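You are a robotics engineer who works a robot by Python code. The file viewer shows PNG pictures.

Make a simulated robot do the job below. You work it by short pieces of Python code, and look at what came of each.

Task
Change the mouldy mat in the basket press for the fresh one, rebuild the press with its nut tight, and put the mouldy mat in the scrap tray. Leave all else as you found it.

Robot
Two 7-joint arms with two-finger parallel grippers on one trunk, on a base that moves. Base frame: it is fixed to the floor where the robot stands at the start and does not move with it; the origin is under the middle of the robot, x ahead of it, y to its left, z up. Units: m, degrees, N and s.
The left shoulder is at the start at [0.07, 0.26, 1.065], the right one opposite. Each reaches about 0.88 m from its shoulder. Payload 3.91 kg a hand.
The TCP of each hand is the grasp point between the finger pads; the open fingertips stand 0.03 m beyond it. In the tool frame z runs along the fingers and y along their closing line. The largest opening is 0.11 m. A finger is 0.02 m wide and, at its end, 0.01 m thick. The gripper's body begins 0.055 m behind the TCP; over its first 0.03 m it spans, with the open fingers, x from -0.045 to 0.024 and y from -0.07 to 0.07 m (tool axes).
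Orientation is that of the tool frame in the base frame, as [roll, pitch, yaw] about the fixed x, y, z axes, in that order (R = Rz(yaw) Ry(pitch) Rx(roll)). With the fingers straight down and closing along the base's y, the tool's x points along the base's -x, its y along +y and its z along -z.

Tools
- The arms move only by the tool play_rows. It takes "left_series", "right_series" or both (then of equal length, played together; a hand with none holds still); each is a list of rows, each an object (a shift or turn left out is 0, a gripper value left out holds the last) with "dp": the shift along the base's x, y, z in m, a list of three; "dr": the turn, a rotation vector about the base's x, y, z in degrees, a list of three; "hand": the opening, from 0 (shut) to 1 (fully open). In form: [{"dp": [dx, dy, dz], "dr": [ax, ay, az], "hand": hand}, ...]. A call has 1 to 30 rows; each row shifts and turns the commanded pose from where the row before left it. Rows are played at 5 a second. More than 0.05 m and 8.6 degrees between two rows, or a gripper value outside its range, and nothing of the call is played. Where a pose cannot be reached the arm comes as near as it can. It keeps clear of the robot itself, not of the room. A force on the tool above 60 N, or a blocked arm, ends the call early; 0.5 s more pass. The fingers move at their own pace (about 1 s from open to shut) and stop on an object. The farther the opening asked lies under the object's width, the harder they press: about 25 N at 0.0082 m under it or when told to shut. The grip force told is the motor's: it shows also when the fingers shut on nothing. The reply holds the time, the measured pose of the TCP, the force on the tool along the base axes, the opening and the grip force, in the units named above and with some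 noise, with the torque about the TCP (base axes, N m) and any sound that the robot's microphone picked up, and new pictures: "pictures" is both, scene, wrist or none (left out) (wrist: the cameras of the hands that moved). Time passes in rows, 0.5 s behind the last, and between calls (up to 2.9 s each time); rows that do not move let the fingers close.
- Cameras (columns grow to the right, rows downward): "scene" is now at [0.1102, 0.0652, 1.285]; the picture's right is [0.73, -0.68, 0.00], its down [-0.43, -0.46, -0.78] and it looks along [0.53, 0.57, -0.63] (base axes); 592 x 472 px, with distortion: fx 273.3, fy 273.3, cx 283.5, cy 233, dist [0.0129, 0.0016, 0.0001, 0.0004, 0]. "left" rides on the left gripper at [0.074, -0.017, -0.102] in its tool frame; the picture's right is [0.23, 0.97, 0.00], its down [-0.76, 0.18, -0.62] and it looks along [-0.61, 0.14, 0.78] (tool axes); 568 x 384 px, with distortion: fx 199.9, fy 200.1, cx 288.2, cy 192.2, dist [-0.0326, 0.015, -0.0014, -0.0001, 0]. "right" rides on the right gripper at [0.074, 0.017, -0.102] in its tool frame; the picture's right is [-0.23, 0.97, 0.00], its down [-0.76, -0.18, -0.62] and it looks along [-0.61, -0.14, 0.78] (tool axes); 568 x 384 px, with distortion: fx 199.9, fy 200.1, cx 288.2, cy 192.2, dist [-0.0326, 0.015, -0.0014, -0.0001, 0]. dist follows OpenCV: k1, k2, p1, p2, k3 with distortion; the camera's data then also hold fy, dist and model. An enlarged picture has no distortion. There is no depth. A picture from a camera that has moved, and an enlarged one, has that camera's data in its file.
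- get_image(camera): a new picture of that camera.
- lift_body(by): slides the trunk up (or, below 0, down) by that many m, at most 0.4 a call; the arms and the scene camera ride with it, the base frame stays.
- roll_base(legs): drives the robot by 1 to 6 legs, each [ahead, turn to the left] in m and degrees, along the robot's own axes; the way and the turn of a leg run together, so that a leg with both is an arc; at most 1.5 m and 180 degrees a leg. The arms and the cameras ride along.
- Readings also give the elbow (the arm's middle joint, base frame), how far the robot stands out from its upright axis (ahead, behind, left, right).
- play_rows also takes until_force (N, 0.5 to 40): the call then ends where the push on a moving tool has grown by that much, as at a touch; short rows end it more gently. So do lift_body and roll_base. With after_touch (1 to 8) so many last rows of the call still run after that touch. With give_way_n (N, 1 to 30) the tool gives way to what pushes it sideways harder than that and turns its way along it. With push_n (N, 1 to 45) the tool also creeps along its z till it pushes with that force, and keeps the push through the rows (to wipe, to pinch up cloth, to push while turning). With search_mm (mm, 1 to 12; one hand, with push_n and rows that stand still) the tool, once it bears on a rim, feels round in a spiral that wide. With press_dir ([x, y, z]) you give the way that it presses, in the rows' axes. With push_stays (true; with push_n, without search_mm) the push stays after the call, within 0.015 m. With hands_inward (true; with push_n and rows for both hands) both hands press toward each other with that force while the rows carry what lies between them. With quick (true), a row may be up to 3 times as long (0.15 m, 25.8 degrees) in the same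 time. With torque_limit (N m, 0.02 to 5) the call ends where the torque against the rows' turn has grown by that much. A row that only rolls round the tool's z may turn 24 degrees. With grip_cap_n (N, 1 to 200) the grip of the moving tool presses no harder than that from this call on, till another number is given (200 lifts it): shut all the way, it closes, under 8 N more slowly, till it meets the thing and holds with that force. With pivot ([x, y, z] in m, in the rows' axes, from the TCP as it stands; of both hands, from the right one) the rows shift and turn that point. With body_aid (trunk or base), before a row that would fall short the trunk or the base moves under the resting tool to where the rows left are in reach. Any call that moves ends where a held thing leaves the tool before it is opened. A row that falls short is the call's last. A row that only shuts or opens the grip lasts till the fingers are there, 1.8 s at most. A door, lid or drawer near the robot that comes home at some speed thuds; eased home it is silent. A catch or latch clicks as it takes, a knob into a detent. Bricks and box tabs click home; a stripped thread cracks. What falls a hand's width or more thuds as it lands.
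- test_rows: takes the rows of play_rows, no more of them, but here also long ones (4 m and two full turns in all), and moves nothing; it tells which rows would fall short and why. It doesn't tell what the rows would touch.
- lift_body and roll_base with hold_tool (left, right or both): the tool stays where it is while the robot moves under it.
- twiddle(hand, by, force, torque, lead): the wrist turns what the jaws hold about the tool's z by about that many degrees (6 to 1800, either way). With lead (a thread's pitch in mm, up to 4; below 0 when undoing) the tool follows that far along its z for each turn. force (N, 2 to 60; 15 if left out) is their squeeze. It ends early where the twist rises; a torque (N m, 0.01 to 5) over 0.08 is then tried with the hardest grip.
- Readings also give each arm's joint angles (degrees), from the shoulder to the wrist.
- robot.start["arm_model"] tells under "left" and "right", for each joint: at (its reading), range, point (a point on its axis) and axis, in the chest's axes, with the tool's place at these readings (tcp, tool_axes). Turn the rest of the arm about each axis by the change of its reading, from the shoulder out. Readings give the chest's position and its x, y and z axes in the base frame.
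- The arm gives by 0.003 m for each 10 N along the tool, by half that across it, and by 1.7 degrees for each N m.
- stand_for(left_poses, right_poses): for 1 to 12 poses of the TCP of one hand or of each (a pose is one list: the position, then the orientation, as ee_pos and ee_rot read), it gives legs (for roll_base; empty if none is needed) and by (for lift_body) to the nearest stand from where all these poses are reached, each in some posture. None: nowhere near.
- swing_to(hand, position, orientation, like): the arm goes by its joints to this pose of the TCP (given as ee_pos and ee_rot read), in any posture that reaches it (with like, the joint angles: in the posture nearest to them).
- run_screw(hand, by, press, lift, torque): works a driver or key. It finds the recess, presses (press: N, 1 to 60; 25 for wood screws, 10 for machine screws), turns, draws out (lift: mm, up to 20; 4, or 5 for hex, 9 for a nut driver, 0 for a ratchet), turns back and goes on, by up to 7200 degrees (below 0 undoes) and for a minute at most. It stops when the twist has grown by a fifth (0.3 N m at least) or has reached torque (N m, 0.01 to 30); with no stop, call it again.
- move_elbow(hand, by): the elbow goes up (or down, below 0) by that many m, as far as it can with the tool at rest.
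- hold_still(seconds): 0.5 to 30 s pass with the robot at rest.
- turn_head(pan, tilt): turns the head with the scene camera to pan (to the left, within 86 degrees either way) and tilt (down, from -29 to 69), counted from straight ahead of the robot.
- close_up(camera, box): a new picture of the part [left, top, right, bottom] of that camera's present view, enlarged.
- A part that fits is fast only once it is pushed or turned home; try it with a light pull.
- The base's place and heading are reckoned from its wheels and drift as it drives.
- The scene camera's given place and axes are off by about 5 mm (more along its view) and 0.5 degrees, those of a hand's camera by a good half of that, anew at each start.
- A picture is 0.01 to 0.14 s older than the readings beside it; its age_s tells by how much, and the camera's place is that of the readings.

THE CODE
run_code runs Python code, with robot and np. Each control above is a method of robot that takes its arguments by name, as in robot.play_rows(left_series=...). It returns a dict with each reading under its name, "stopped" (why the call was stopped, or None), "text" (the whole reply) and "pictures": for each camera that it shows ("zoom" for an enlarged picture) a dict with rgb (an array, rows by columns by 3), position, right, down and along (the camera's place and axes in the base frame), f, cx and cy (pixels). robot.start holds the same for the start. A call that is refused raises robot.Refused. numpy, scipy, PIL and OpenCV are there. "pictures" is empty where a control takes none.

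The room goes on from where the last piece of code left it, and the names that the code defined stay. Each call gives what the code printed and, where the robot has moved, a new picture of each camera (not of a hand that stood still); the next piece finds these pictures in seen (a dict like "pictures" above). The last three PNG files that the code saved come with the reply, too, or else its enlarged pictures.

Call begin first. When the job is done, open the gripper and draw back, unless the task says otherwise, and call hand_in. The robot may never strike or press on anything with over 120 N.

Request:
begin()

```text
The code runs in /workdir/runs/start0.
clock: 0.0
left_ee_pos: [0.36, 0.5354, 1.0699]
left_ee_rot: [180.0, 0.1, -179.9]
left_contact_force: [0.1, -0.7, 0.3]
left_ft_torque: [-0.01, -0.02, -0.02]
left_opening: 0.1099
left_finger_force: 0.1
left_joint angles: [-1.7, 134.0, 6.3, 106.2, -78.5, 42.9, 114.0]
left_elbow: [0.1099, 0.5316, 1.3295]
right_ee_pos: [0.3132, 0.0469, 1.0708]
right_ee_rot: [-179.9, 0.0, -179.9]
right_contact_force: [-0.5, 0.4, 0.4]
right_ft_torque: [-0.01, -0.01, 0.0]
right_opening: 0.1101
right_finger_force: 0.1
right_joint angles: [132.9, -4.2, -79.0, 107.9, -80.5, 42.4, -149.9]
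right_elbow: [0.34, -0.2016, 1.3267]
trunk travel left (down, up): [-0.575, 0.365]
robot x, y, heading: [0.0004, -0.0004, 0.0]
stands out: [0.423, 0.284, 0.609, 0.323]
chest position: [-0.0002, 0.0007, 1.065]
chest axes: [[1.0, 0.0, -0.0001], [0.0, 1.0, -0.0003], [0.0001, 0.0003, 1.0]]
head pan, tilt: [47.3, 39.0]
at 0 s; pictures: scene, right, left
```

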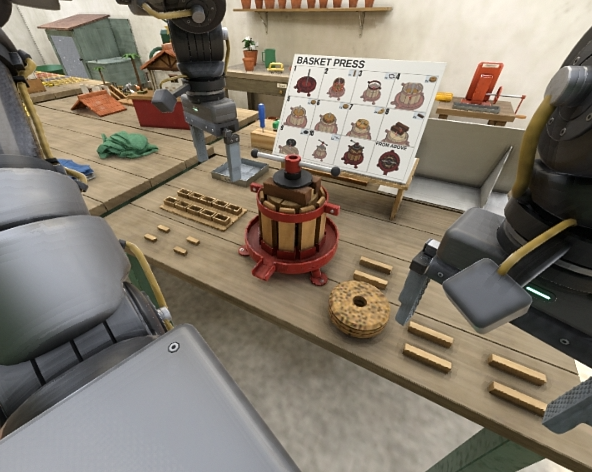

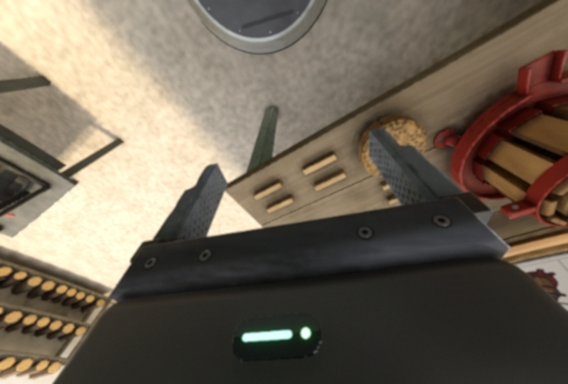

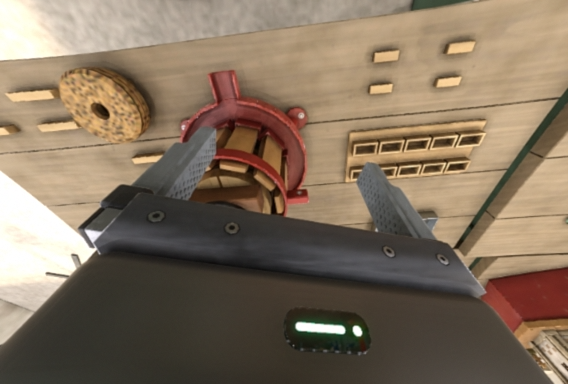

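```python
from PIL import Image
print(robot.start.keys())
for k,v in robot.start['pictures'].items():
    print(k,{a:b for a,b in v.items() if a!='rgb'})
r=robot.close_up(camera='scene',box=[265,45,455,195]); print(r['text'])
Image.fromarray(r['pictures']['zoom']['rgb']).save('a.png')
r=robot.close_up(camera='scene',box=[225,140,395,300])
Image.fromarray(r['pictures']['zoom']['rgb']).save('b.png')
print(r['pictures']['zoom']['rgb'].shape)
print(robot.start['arm_model'])
```

```text
dict_keys(['stopped', 'text', 'clock', 'left_ee_pos', 'left_ee_rot', 'left_contact_force', 'left_ft_torque', 'left_opening', 'left_finger_force', 'left_joint angles', 'left_elbow', 'right_ee_pos', 'right_ee_rot', 'right_contact_force', 'right_ft_torque', 'right_opening', 'right_finger_force', 'right_joint angles', 'right_elbow', 'trunk travel left (down, up)', 'robot x, y, heading', 'stands out', 'chest position', 'chest axes', 'head pan, tilt', 'pictures', 'arm_model'])
scene {'position': array([0.1102, 0.0652, 1.285 ]), 'right': array([ 7.345e-01, -6.786e-01,  1.000e-04]), 'down': array([-0.4268, -0.4621, -0.7774]), 'along': array([ 0.5275,  0.571 , -0.629 ]), 'f': 273.3, 'cx': 283.5, 'cy': 233.0, 'fy': 273.3, 'dist': array([0.0129, 0.0016, 0.0001, 0.0004, 0.    ]), 'model': 'radial', 'age_s': 0.035}
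right {'position': array([0.2391, 0.0649, 1.1722]), 'right': array([ 2.260e-01,  9.741e-01, -5.000e-04]), 'down': array([ 0.7623, -0.1765,  0.6227]), 'along': array([ 0.6064, -0.1411, -0.7824]), 'f': 199.9, 'cx': 288.2, 'cy': 192.2, 'fy': 200.1, 'dist': array([-0.0326,  0.015 , -0.0014, -0.0001,  0.    ]), 'model': 'radial', 'age_s': 0.023}
left {'position': array([0.2858, 0.518 , 1.1714]), 'right': array([-2.265e-01,  9.740e-01, -2.000e-04]), 'down': array([0.7623, 0.1774, 0.6224]), 'along': array([ 0.6063,  0.1408, -0.7826]), 'f': 199.9, 'cx': 288.2, 'cy': 192.2, 'fy': 200.1, 'dist': array([-0.0326,  0.015 , -0.0014, -0.0001,  0.    ]), 'model': 'radial', 'age_s': 0.013}
3.13 times; it has an f, cx and cy of its own
(476, 592, 3)
{'left': {'at': [-1.68, 134.04, 6.32, 106.22, -78.48, 42.94, 113.99], 'range': [[-66.0, 170.0], [-23.0, 147.0], [-147.0, 147.0], [2.0, 144.0], [-84.0, 84.0], [-115.0, 115.0], [-172.0, 172.0]], 'point': [[0.0699, 0.1875, 0.0001], [0.0699, 0.2599, 0.0001], [0.0722, 0.3415, 0.0791], [0.1084, 0.5294, 0.2647], [0.3382, 0.4865, 0.252], [0.3597, 0.5348, 0.1952], [0.3597, 0.5348, 0.1402]], 'axis': [[0.0, -1.0, -0.0003], [0.9996, 0.0, -0.0291], [-0.0203, -0.7187, -0.6951], [0.0892, 0.6911, -0.7172], [-0.2976, -0.6687, -0.6814], [-0.9136, 0.4067, -0.0001], [-0.0002, -0.0001, 1.0]], 'slides': [False, False, False, False, False, False, False], 'tcp': [0.3598, 0.5348, 0.0052], 'tool_axes': [[-1.0, 0.0002, -0.0002], [0.0002, 1.0, 0.0001], [0.0002, 0.0001, -1.0]]}, 'right': {'at': [132.9, -4.25, -78.95, 107.85, -80.53, 42.37, -149.87], 'range': [[-66.0, 170.0], [-23.0, 147.0], [-147.0, 147.0], [2.0, 144.0], [-84.0, 84.0], [-115.0, 115.0], [-172.0, 172.0]], 'point': [[0.0699, -0.1881, 0.0], [0.0699, -0.2604, 0.0], [0.1528, -0.252, 0.0771], [0.3406, -0.2021, 0.2598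], [0.2678, 0.0203, 0.2525], [0.3131, 0.0466, 0.1952], [0.3131, 0.0466, 0.1402]], 'axis': [[0.0, -1.0, -0.0003], [0.6808, 0.0002, -0.7325], [0.7304, 0.0739, 0.679], [-0.6578, -0.1913, 0.7285], [0.6389, 0.3705, 0.6742], [-0.5016, 0.8651, 0.0], [0.0004, 0.0002, -1.0]], 'slides': [False, False, False, False, False, False, False], 'tcp': [0.3131, 0.0466, 0.0052], 'tool_axes': [[-1.0, 0.0005, -0.0004], [0.0005, 1.0, 0.0002], [0.0004, 0.0002, -1.0]]}}
at 0 s; pictures: a.png, b.png
```

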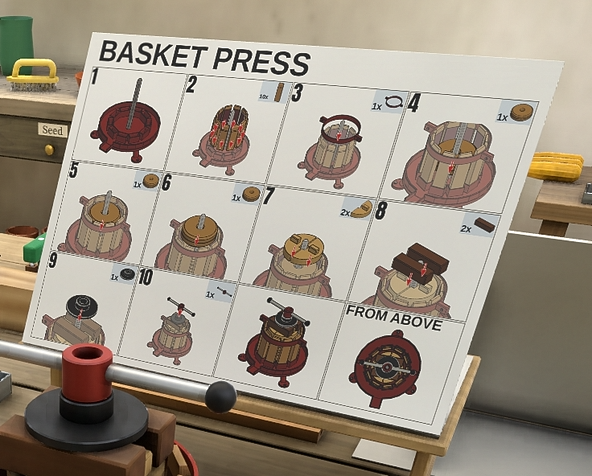

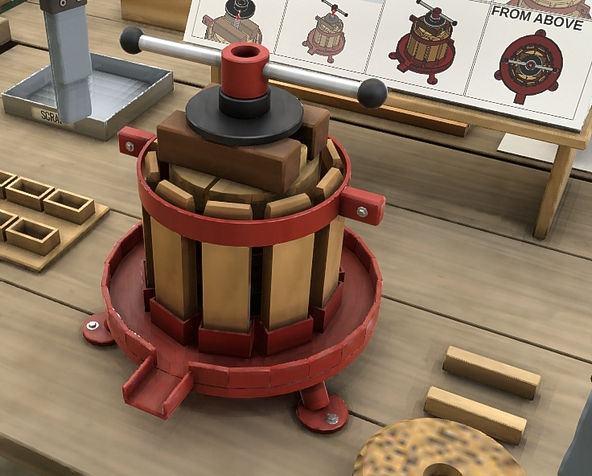

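```python
def zoom(cam,box,fn):
    r=robot.close_up(camera=cam,box=box)
    p=r['pictures']['zoom']
    im=Image.fromarray(p['rgb']); im=im.resize((im.width*2,im.height*2),Image.LANCZOS); im.save(fn)
    return p
zoom('scene',[283,60,363,125],'a.png')
zoom('scene',[355,65,440,133],'b.png')
zoom('scene',[275,100,360,168],'c.png')
```

```text
at 0 s; pictures: a.png, b.png, c.png
```

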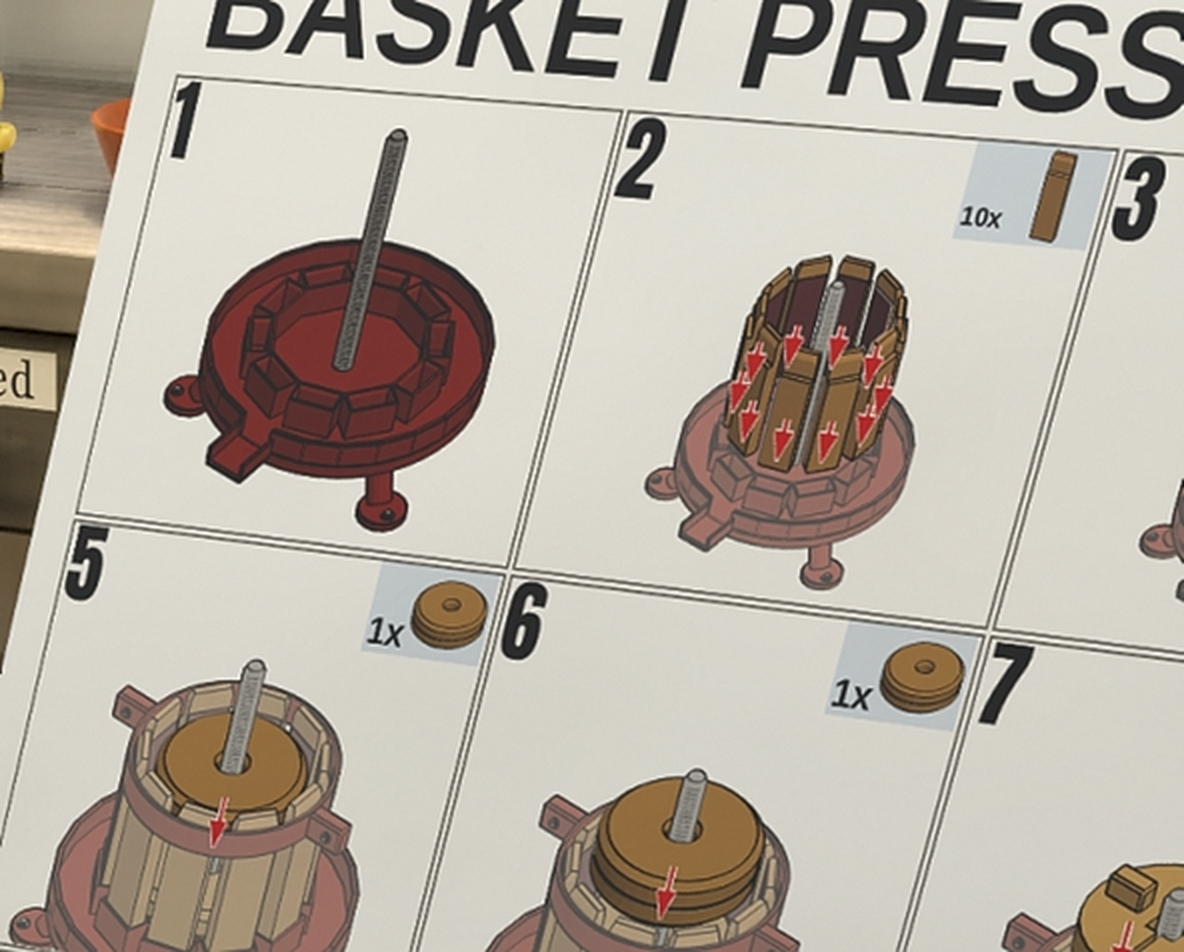

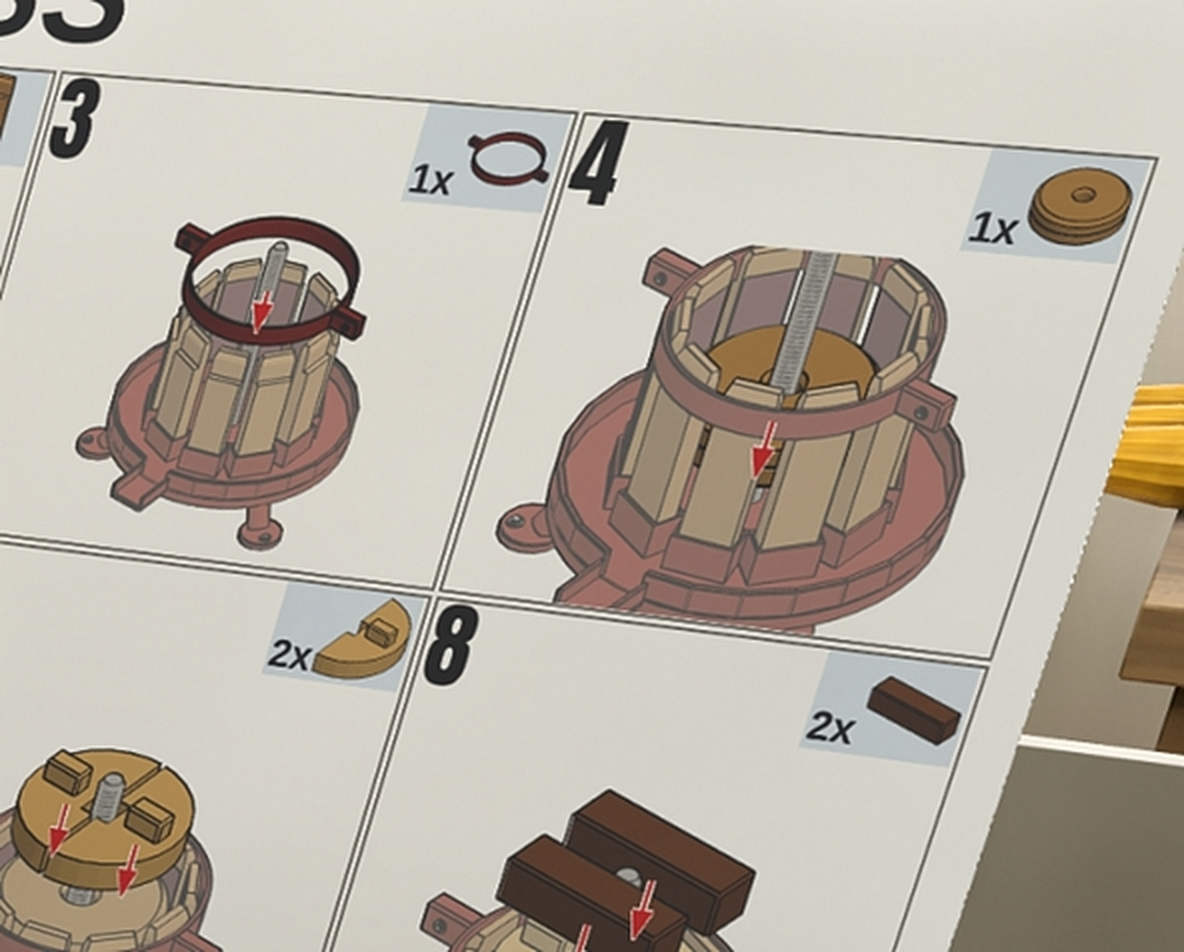

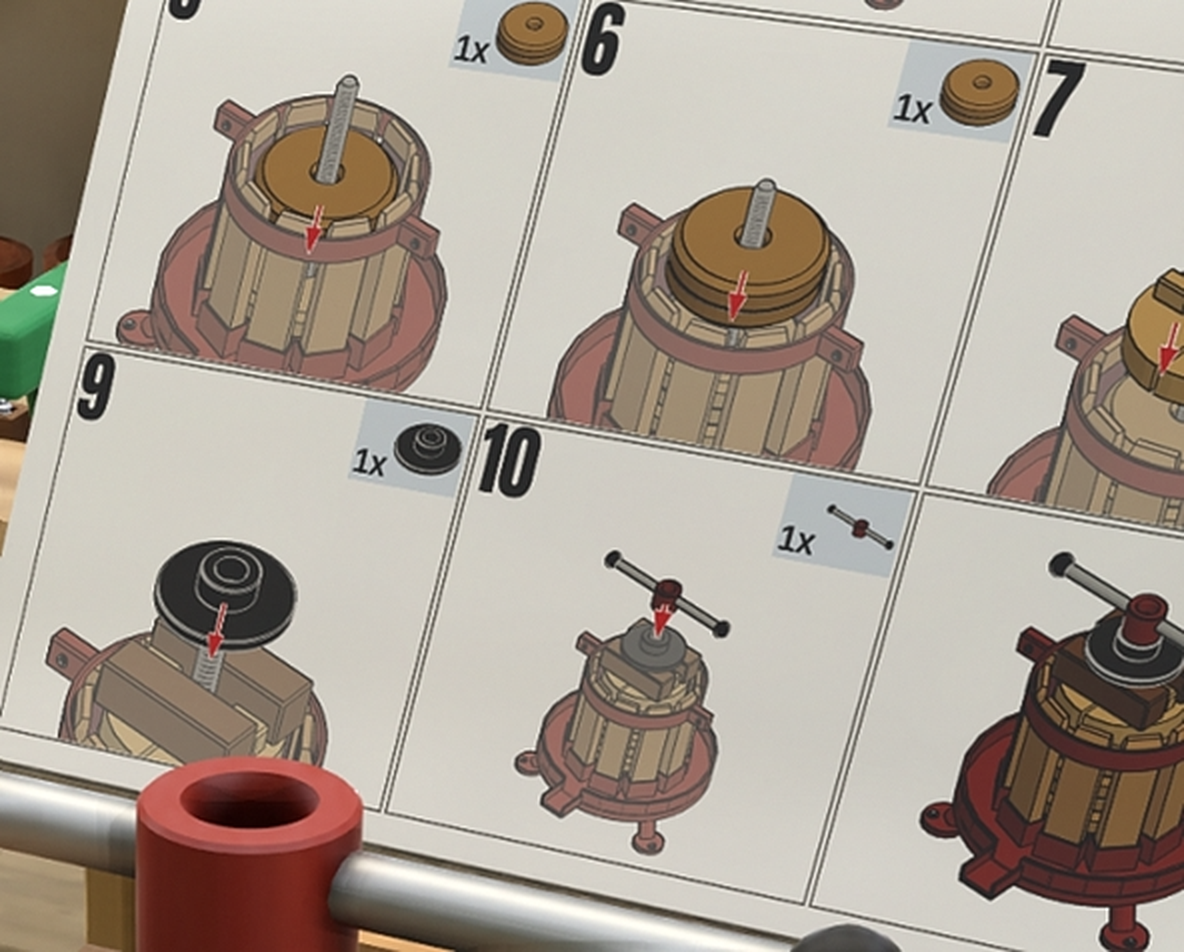

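```python
zoom('scene',[340,105,430,180],'a.png')
zoom('scene',[320,245,470,365],'b.png')
zoom('scene',[135,150,285,270],'c.png')
```

```text
at 0 s; pictures: a.png, b.png, c.png
```

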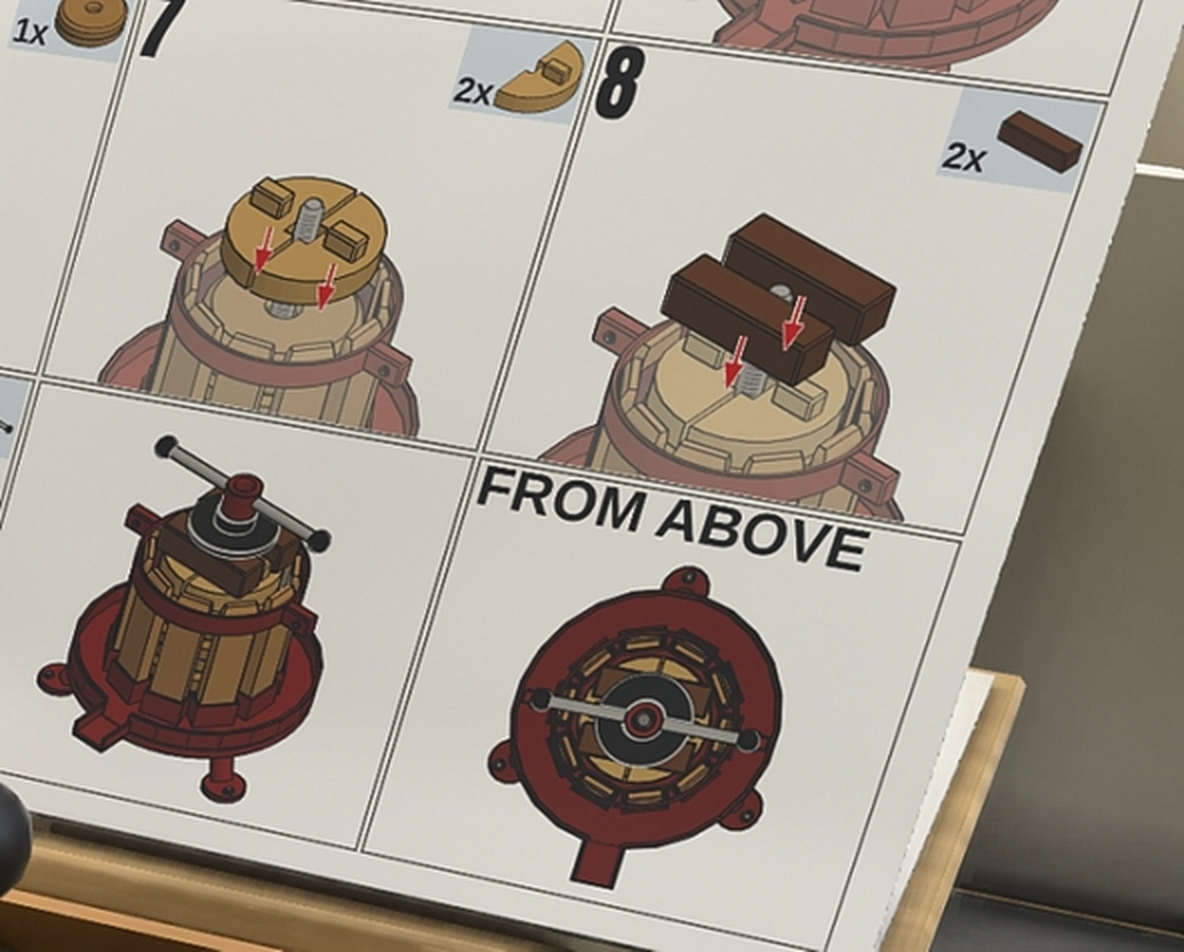

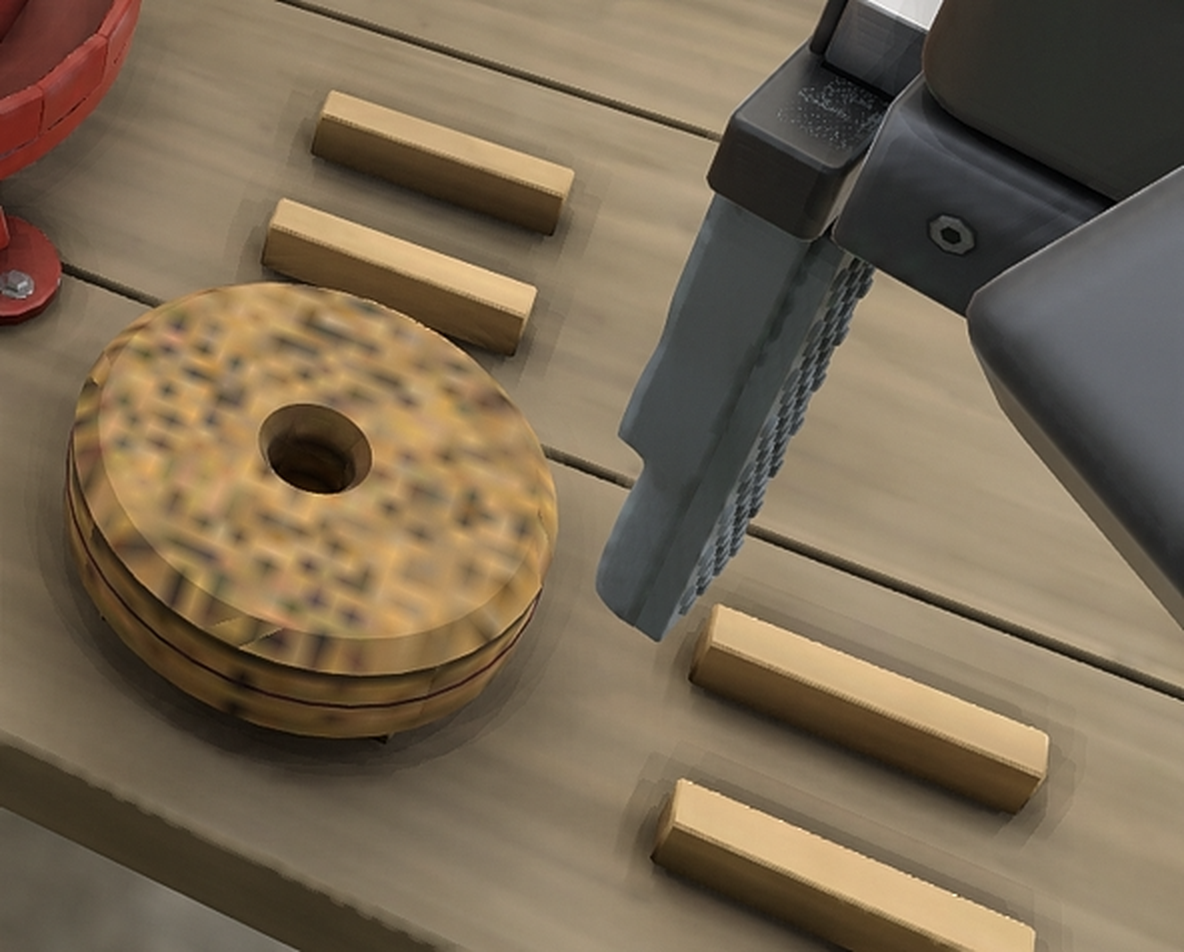

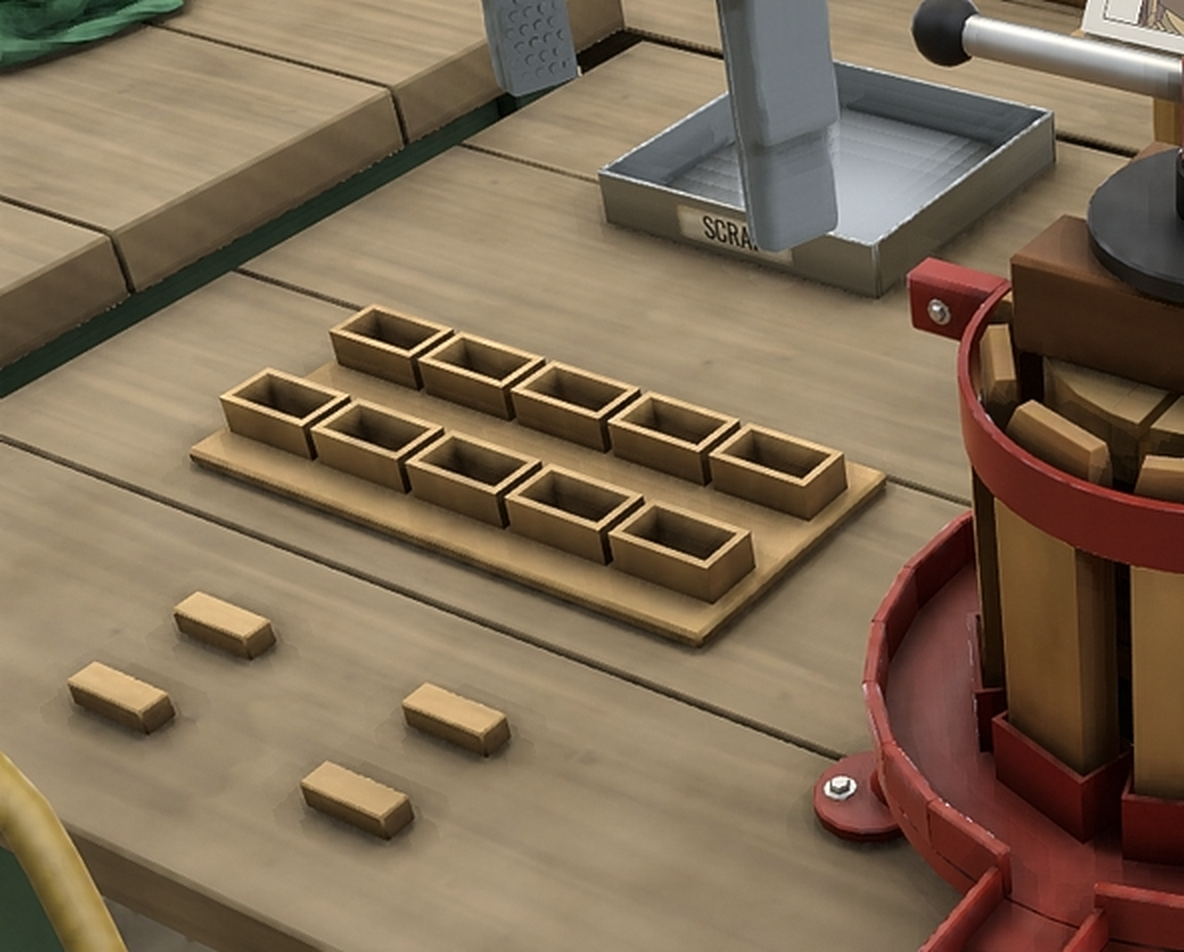

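```python
import cv2, json
from scipy.spatial.transform import Rotation as Rot
np.set_printoptions(precision=4,suppress=True,linewidth=150)
def ray(p,u,v):
    K=np.array([[p['f'],0,p['cx']],[0,p.get('fy',p['f']),p['cy']],[0,0,1.]])
    d=p.get('dist',None)
    if d is not None:
        xy=cv2.undistortPoints(np.array([[[u,v]]],float),K,np.array(d,float))[0,0]
    else:
        xy=np.array([(u-p['cx'])/p['f'],(v-p['cy'])/p.get('fy',p['f'])])
    w=xy[0]*np.array(p['right'])+xy[1]*np.array(p['down'])+np.array(p['along'])
    return np.array(p['position']),w/np.linalg.norm(w)
def onz(p,u,v,z):
    o,w=ray(p,u,v); return o+w*(z-o[2])/w[2]
def tri(*obs):
    A=np.zeros((3,3));b=np.zeros(3);rs=[]
    for p,u,v in obs:
        o,w=ray(p,u,v); M=np.eye(3)-np.outer(w,w);A+=M;b+=M@o;rs.append((o,M))
    x=np.linalg.solve(A,b)
    return x,[round(float(np.linalg.norm(M@(x-o))),4) for o,M in rs]
def proj(p,X):
    X=np.atleast_2d(np.array(X,float))-p['position']
    c=np.stack([X@p['right'],X@p['down'],X@p['along']],1)
    K=np.array([[p['f'],0,p['cx']],[0,p.get('fy',p['f']),p['cy']],[0,0,1.]])
    d=p.get('dist',None)
    uv,_=cv2.projectPoints(c,np.zeros(3),np.zeros(3),K,np.array(d,float) if d is not None else np.zeros(5))
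    return uv[:,0,:]
S0=robot.start['pictures']
print('mat hole',tri((S0['scene'],359.5,301.5),(S0['left'],100,110)))
print('foot l',tri((S0['scene'],241.5,249.5),(S0['left'],301,115)))
print('ear l',tri((S0['scene'],253.5,188),(S0['left'],301,196)))
print('batten',tri((S0['scene'],149.5,236),(S0['left'],461,46)))
print('batten',tri((S0['scene'],179.5,249),(S0['left'],386,55)))
print('batten',tri((S0['scene'],430,332),(S0['right'],329,179)))
print('batten',tri((S0['scene'],518,368),(S0['right'],280,203)))
p=zoom('left',[130,40,330,220],'a.png')
p=zoom('left',[0,40,200,200],'b.png')
p=zoom('right',[400,30,568,260],'c.png')
```

```text
mat hole (array([0.4636, 0.2183, 0.8134]), [0.0035, 0.0035])
foot l (array([0.4099, 0.5714, 0.7569]), [0.004, 0.004])
ear l (array([0.4814, 0.5842, 0.9241]), [0.0009, 0.0009])
batten (array([0.2391, 0.7933, 0.771 ]), [0.0043, 0.0043])
batten (array([0.2779, 0.6821, 0.7684]), [0.0042, 0.0042])
batten (array([0.4439, 0.0863, 0.8902]), [0.0026, 0.0026])
batten (array([ 0.5958, -0.0469,  0.7595]), [0.0071, 0.0071])
at 0 s; pictures: a.png, b.png, c.png
```

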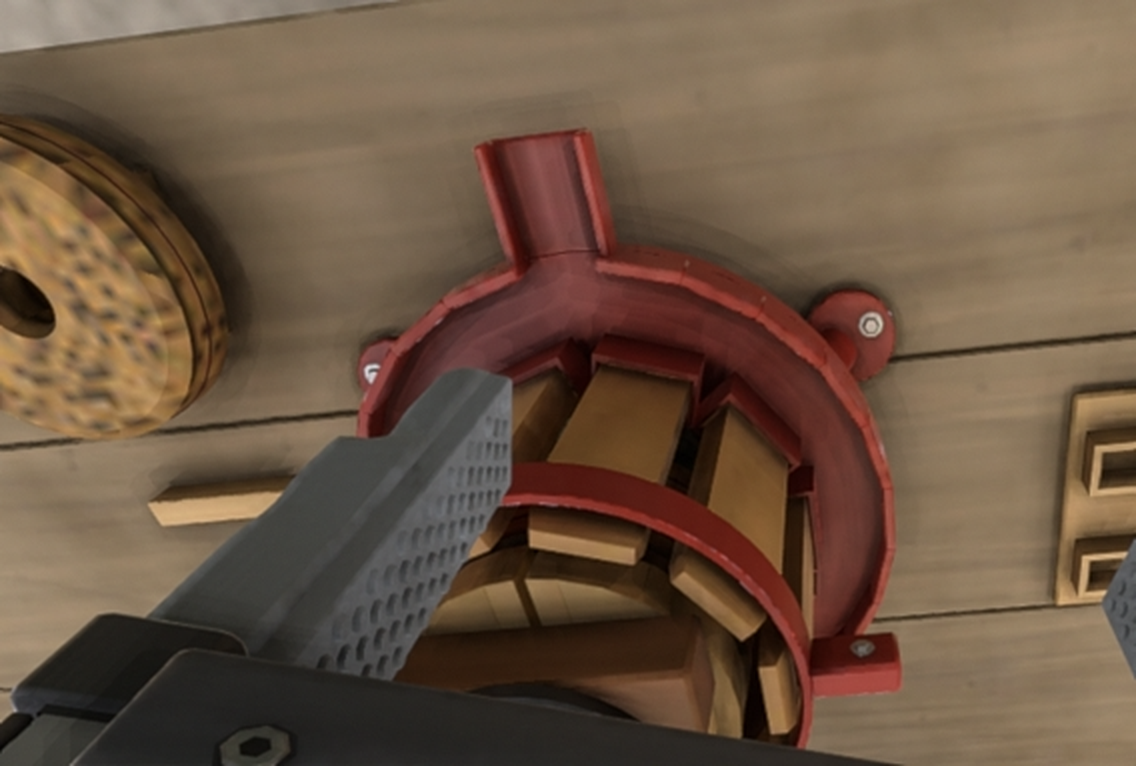

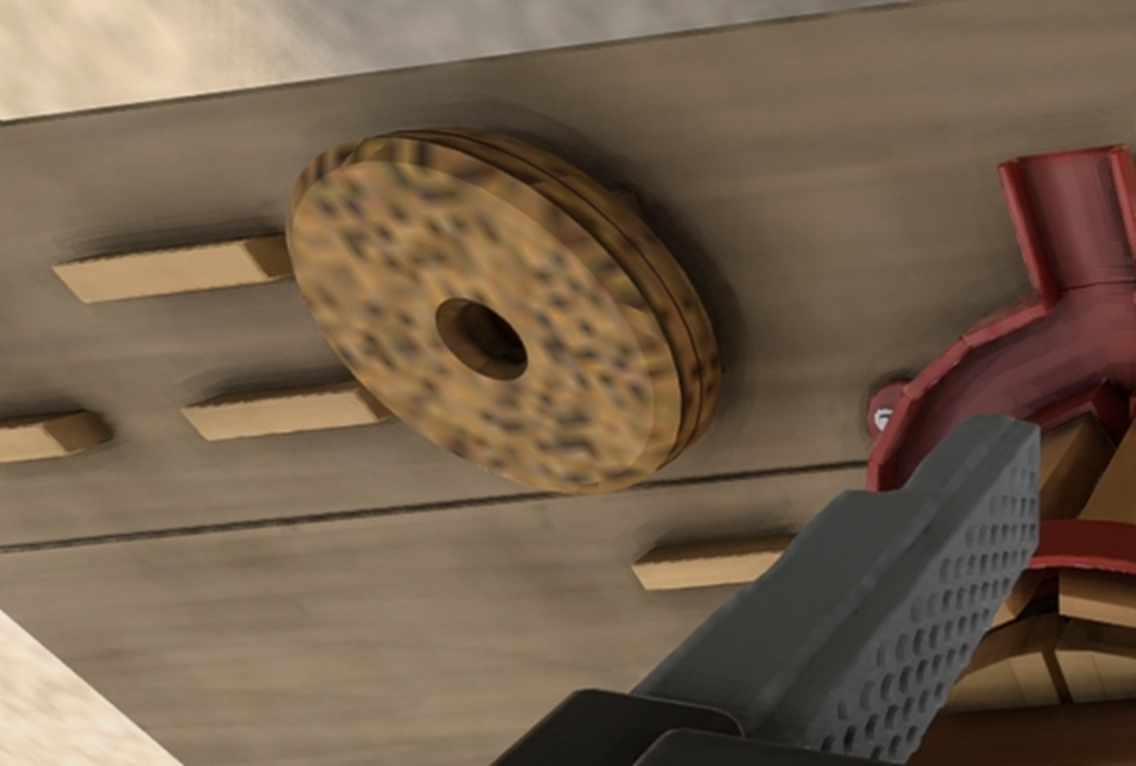

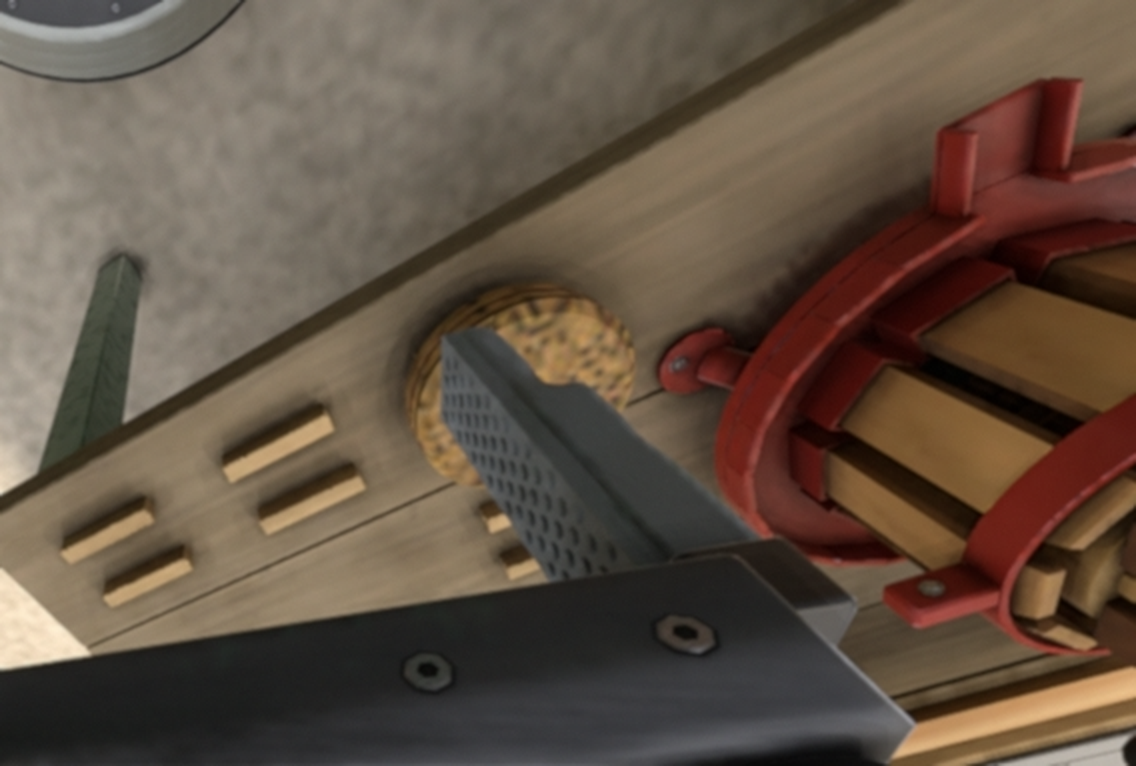

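```python
sc=S0['scene']
zt=0.755
for n,(u,v,z) in dict(e1=(140,241,zt),e2=(330,343,zt),e3=(500,437,zt),crack1=(135,201,zt),crack2=(520,352,zt),footL=(241.5,249.5,zt+.005),footR=(320.5,280.5,zt+.005),
   tray1=(211,175,zt),tray2=(246,187,zt),tray3=(269,170,zt),rack1=(159,208,zt),rack2=(224,232,zt),rack3=(247,211,zt),
   b1=(430,332,.77),b2=(427,354,.77),b3=(518,368,.77),b4=(517,397,.77),b5=(376,262,.77),b6=(370,277,.77)).items():
    print(n,onz(sc,u,v,z))
r=robot.turn_head(pan=0,tilt=45); Image.fromarray(r['pictures']['scene']['rgb']).save('a.png')
r=robot.turn_head(pan=80,tilt=45); Image.fromarray(r['pictures']['scene']['rgb']).save('b.png')
r=robot.turn_head(pan=-60,tilt=45); Image.fromarray(r['pictures']['scene']['rgb']).save('c.png')
r=robot.turn_head(pan=40,tilt=45);print(r['text'])
```

```text
e1 [0.2164 0.8075 0.755 ]
e2 [0.381  0.2175 0.755 ]
e3 [ 0.4576 -0.0656  0.755 ]
crack1 [0.287  1.0422 0.755 ]
crack2 [ 0.6447 -0.0484  0.755 ]
footL [0.4122 0.568  0.76  ]
footR [0.49   0.3394 0.76  ]
tray1 [0.5935 1.0342 0.755 ]
tray2 [0.6406 0.8543 0.755 ]
tray3 [0.8015 0.9057 0.755 ]
rack1 [0.3311 0.9404 0.755 ]
rack2 [0.4227 0.6749 0.755 ]
rack3 [0.5441 0.719  0.755 ]
b1 [0.5437 0.0897 0.77  ]
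b2 [0.4936 0.0727 0.77  ]
b3 [ 0.5911 -0.0512  0.77  ]
b4 [ 0.5328 -0.0636  0.77  ]
b5 [0.639  0.2772 0.77  ]
b6 [0.5822 0.2581 0.77  ]
clock: 8.3
left_ee_pos: [0.36, 0.5354, 1.0699]
left_ee_rot: [180.0, 0.1, -179.9]
left_contact_force: [0.0, 0.6, 0.4]
left_ft_torque: [0.04, -0.01, -0.01]
left_opening: 0.1099
left_finger_force: 0.1
left_joint angles: [-1.7, 134.0, 6.3, 106.2, -78.5, 42.9, 114.0]
left_elbow: [0.1099, 0.5316, 1.3295]
right_ee_pos: [0.3132, 0.0469, 1.0708]
right_ee_rot: [-179.9, 0.0, -179.9]
right_contact_force: [0.1, 0.3, 0.5]
right_ft_torque: [0.02, 0.01, -0.01]
right_opening: 0.1101
right_finger_force: 0.0
right_joint angles: [132.9, -4.2, -79.0, 107.9, -80.5, 42.4, -149.9]
right_elbow: [0.34, -0.2016, 1.3267]
trunk travel left (down, up): [-0.575, 0.365]
robot x, y, heading: [0.0004, -0.0004, 0.0]
stands out: [0.423, 0.284, 0.609, 0.323]
chest position: [-0.0002, 0.0007, 1.065]
chest axes: [[1.0, 0.0, -0.0001], [0.0, 1.0, -0.0002], [0.0001, 0.0002, 1.0]]
head pan, tilt: [40.0, 45.1]
at 8 s; pictures: scene, a.png, b.png, c.png
```

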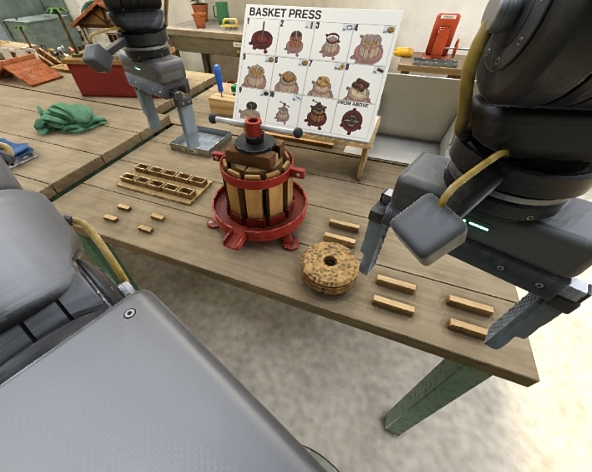

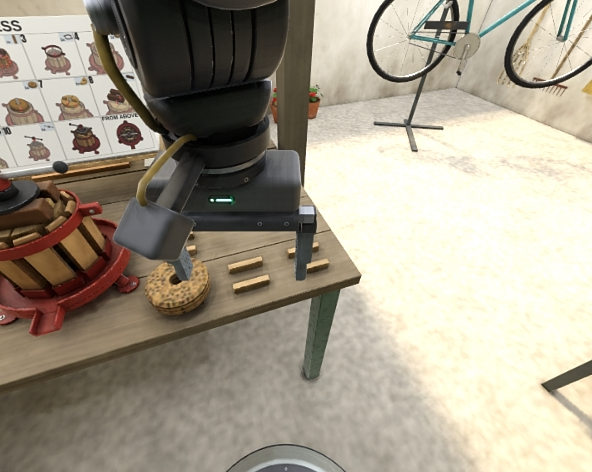

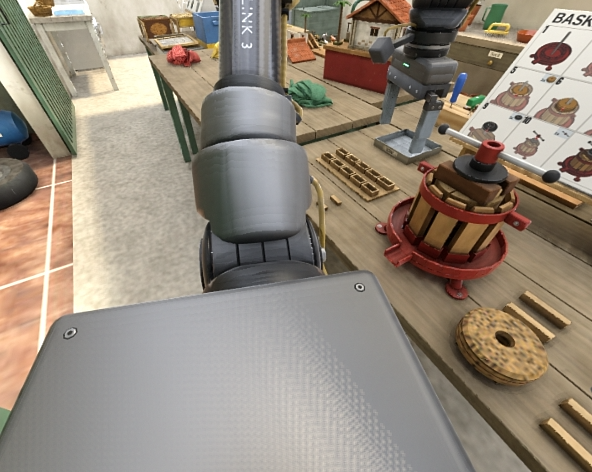

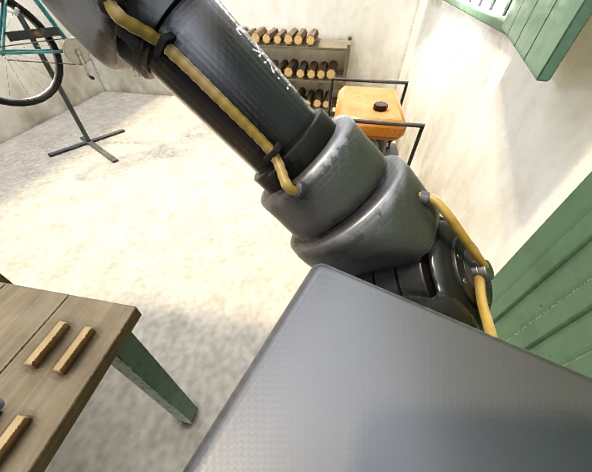

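```python
import time
print(np.linalg.norm(onz(sc,329.1,299.5,.808)-onz(sc,390.5,310.9,.808)))
r=robot.lift_body(by=0.12)
r=robot.roll_base(legs=[[0,85],[0.34,0],[0,-69.6]])
print(r['text'])
r=robot.turn_head(pan=0,tilt=45)
```

```text
0.1250103974055781
clock: 18.2
left_ee_pos: [-0.4255, 0.4845, 1.1893]
left_ee_rot: [-179.9, -0.1, -104.8]
left_contact_force: [-0.1, 0.4, -0.3]
left_ft_torque: [0.05, -0.01, 0.04]
left_opening: 0.1099
left_finger_force: 0.2
left_joint angles: [-1.7, 134.1, 6.4, 106.0, -78.6, 43.0, 113.8]
left_elbow: [-0.4839, 0.2408, 1.4513]
right_ee_pos: [0.0348, 0.3148, 1.1895]
right_ee_rot: [-180.0, 0.0, -104.8]
right_contact_force: [0.2, -0.5, -0.6]
right_ft_torque: [-0.01, 0.01, 0.05]
right_opening: 0.1101
right_finger_force: 0.1
right_joint angles: [133.0, -4.2, -79.0, 107.8, -80.5, 42.5, -149.9]
right_elbow: [0.2845, 0.2766, 1.445]
trunk travel left (down, up): [-0.694, 0.246]
robot x, y, heading: [0.0009, -0.0017, 75.4]
stands out: [0.422, 0.284, 0.609, 0.323]
chest position: [-0.0001, -0.0004, 1.184]
chest axes: [[0.2552, 0.9669, -0.0001], [-0.9669, 0.2552, -0.0003], [-0.0002, 0.0002, 1.0]]
head pan, tilt: [40.0, 45.1]
stops so far: 1
stopped in leg 1: the robot was blocked (the scanner: something stands in an arm's way); the commanded pose is now the measured one
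at 20 s; pictures: scene, right, left
```

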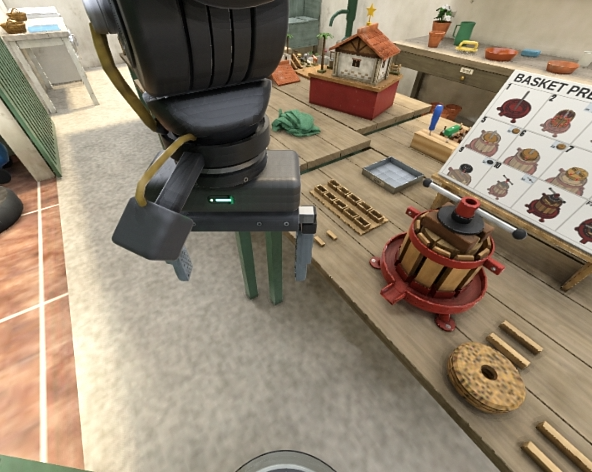

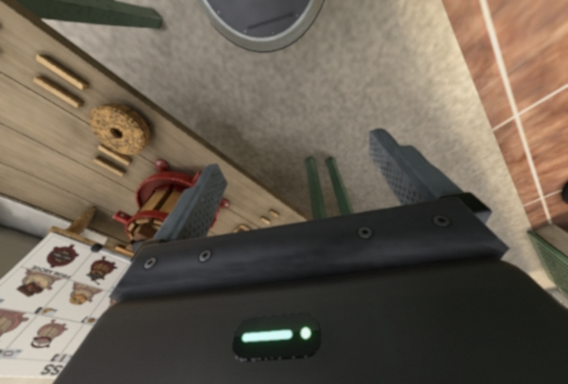

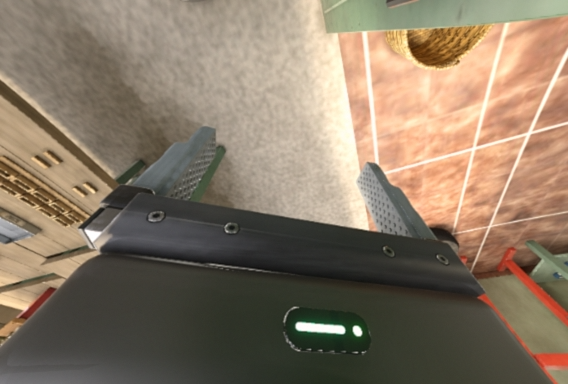

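```python
print(onz(seen['left'],325,30,0),onz(seen['left'],560,14,0))
r=robot.roll_base(legs=[[0.2,0],[0,25],[0.15,0],[0,-85]])
print(r['text'])
```

```text
[-0.6146  0.3955  0.    ] [-1.7312  0.3883  0.    ]
clock: 26.7
left_ee_pos: [-0.5207, 0.4922, 1.1893]
left_ee_rot: [-180.0, 0.0, -83.6]
left_contact_force: [-0.3, -0.3, 0.1]
left_ft_torque: [0.02, 0.01, 0.0]
left_opening: 0.1099
left_finger_force: 0.0
left_joint angles: [-1.7, 134.1, 6.4, 106.0, -78.6, 43.0, 113.8]
left_elbow: [-0.4862, 0.2435, 1.449]
right_ee_pos: [-0.032, 0.5006, 1.1899]
right_ee_rot: [-180.0, 0.1, -83.6]
right_contact_force: [0.0, -0.2, 0.6]
right_ft_torque: [-0.01, -0.02, -0.04]
right_opening: 0.1101
right_finger_force: 0.0
right_joint angles: [133.0, -4.2, -79.0, 107.8, -80.5, 42.5, -149.9]
right_elbow: [0.2133, 0.5581, 1.4462]
trunk travel left (down, up): [-0.694, 0.246]
robot x, y, heading: [0.0487, 0.1946, 96.5]
stands out: [0.422, 0.284, 0.609, 0.323]
chest position: [0.051, 0.1953, 1.1839]
chest axes: [[-0.1117, 0.9937, -0.0001], [-0.9937, -0.1117, -0.0003], [-0.0003, 0.0001, 1.0]]
head pan, tilt: [0.0, 45.1]
stops so far: 2
stopped in leg 2: the robot was blocked (the scanner: something stands in an arm's way); the commanded pose is now the measured one
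at 27 s; pictures: scene, right, left
```

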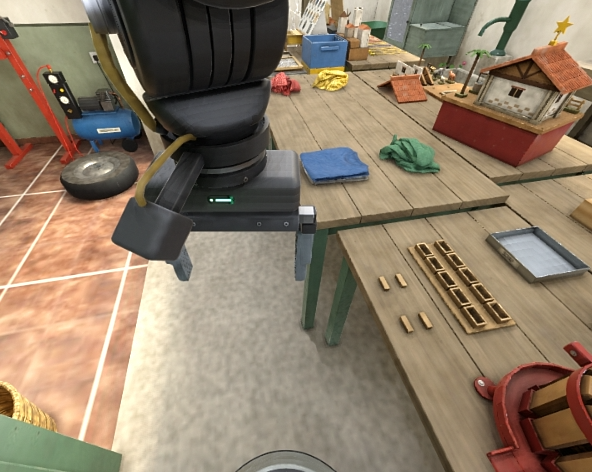

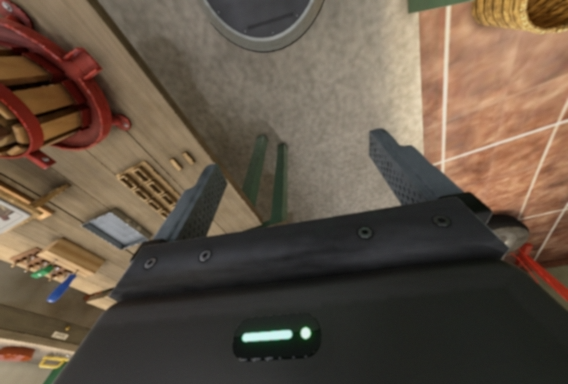

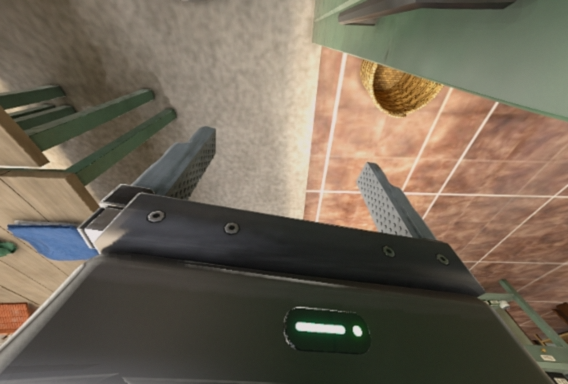

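```python
r=robot.roll_base(legs=[[0,-8],[0.135,0],[0,-73.1]])
print(r['text'])
```

```text
clock: 32.0
left_ee_pos: [0.2538, 0.9477, 1.189]
left_ee_rot: [-179.9, -0.1, -164.1]
left_contact_force: [0.0, -0.2, 1.7]
left_ft_torque: [-0.01, 0.03, 0.01]
left_opening: 0.1099
left_finger_force: 0.2
left_joint angles: [-1.7, 134.1, 6.3, 106.0, -78.6, 43.0, 113.7]
left_elbow: [0.0172, 0.8725, 1.4497]
right_ee_pos: [0.3435, 0.4641, 1.1898]
right_ee_rot: [-179.9, 0.0, -164.1]
right_contact_force: [-0.1, -0.7, -0.6]
right_ft_torque: [-0.01, -0.02, -0.04]
right_opening: 0.1101
right_finger_force: 0.0
right_joint angles: [133.0, -4.2, -79.0, 107.8, -80.5, 42.4, -149.9]
right_elbow: [0.4353, 0.2314, 1.4467]
trunk travel left (down, up): [-0.694, 0.246]
robot x, y, heading: [0.0603, 0.3325, 16.0]
stands out: [0.422, 0.284, 0.61, 0.323]
chest position: [0.0541, 0.3335, 1.1841]
chest axes: [[0.9616, 0.2744, 0.0001], [-0.2744, 0.9616, -0.0007], [-0.0003, 0.0007, 1.0]]
head pan, tilt: [0.0, 45.1]
stops so far: 2
at 32 s; pictures: scene, right, left
```

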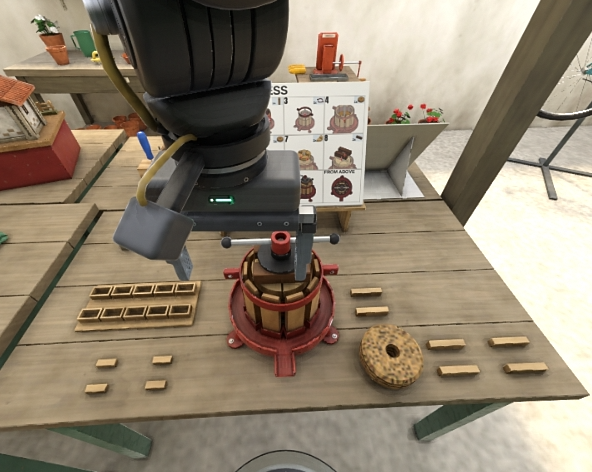

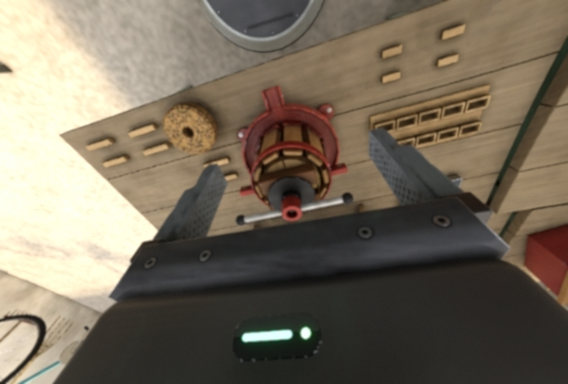

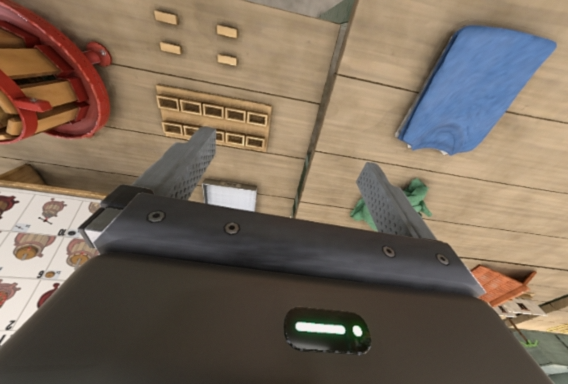

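```python
sc=seen['scene']
e1=onz(sc,5,428,.755);e2=onz(sc,586,397,.755);print(e1,e2,np.degrees(np.arctan2(*(e1-e2)[1::-1]))-90)
print(tri((sc,281,236.5),(seen['right'],292,213)))
print(tri((sc,335,238.5),(seen['right'],240,219)))
print(tri((sc,226.5,242),(seen['right'],348,199)))
print(tri((sc,233,342.5),(seen['right'],330,108),(seen['left'],101,52)))
print(tri((sc,393,350),(seen['right'],187,132)))
print(tri((sc,156,383),(seen['right'],391,50),(seen['left'],166,17)))
print(tri((sc,96,387),(seen['right'],455,31),(seen['left'],228,31)))
print({k:v for k,v in sc.items() if k!='rgb'})
```

```text
[0.146  0.9128 0.755 ] [ 0.5133 -0.1766  0.755 ] 18.630493612377208
(array([0.56  , 0.4839, 0.9915]), [0.0004, 0.0004])
(array([0.5757, 0.3759, 1.    ]), [0.0002, 0.0002])
(array([0.5652, 0.6177, 0.9313]), [0.0012, 0.0012])
(array([0.411 , 0.5662, 0.7638]), [0.0078, 0.0083, 0.002])
(array([0.4788, 0.2095, 0.7949]), [0.0014, 0.0014])
(array([0.2839, 0.6815, 0.7655]), [0.0048, 0.0038, 0.0016])
(array([0.245 , 0.7978, 0.767 ]), [0.0059, 0.0052, 0.0023])
{'position': array([0.1831, 0.3711, 1.3952]), 'right': array([ 0.275 , -0.9614,  0.0007]), 'down': array([-0.6802, -0.1951, -0.7066]), 'along': array([ 0.6795,  0.1938, -0.7077]), 'f': 273.3, 'cx': 283.5, 'cy': 233.0, 'fy': 273.3, 'dist': array([0.0129, 0.0016, 0.0001, 0.0004, 0.    ]), 'model': 'radial', 'age_s': 0.017}
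at 32 s; pictures: none, as the robot has not moved
```

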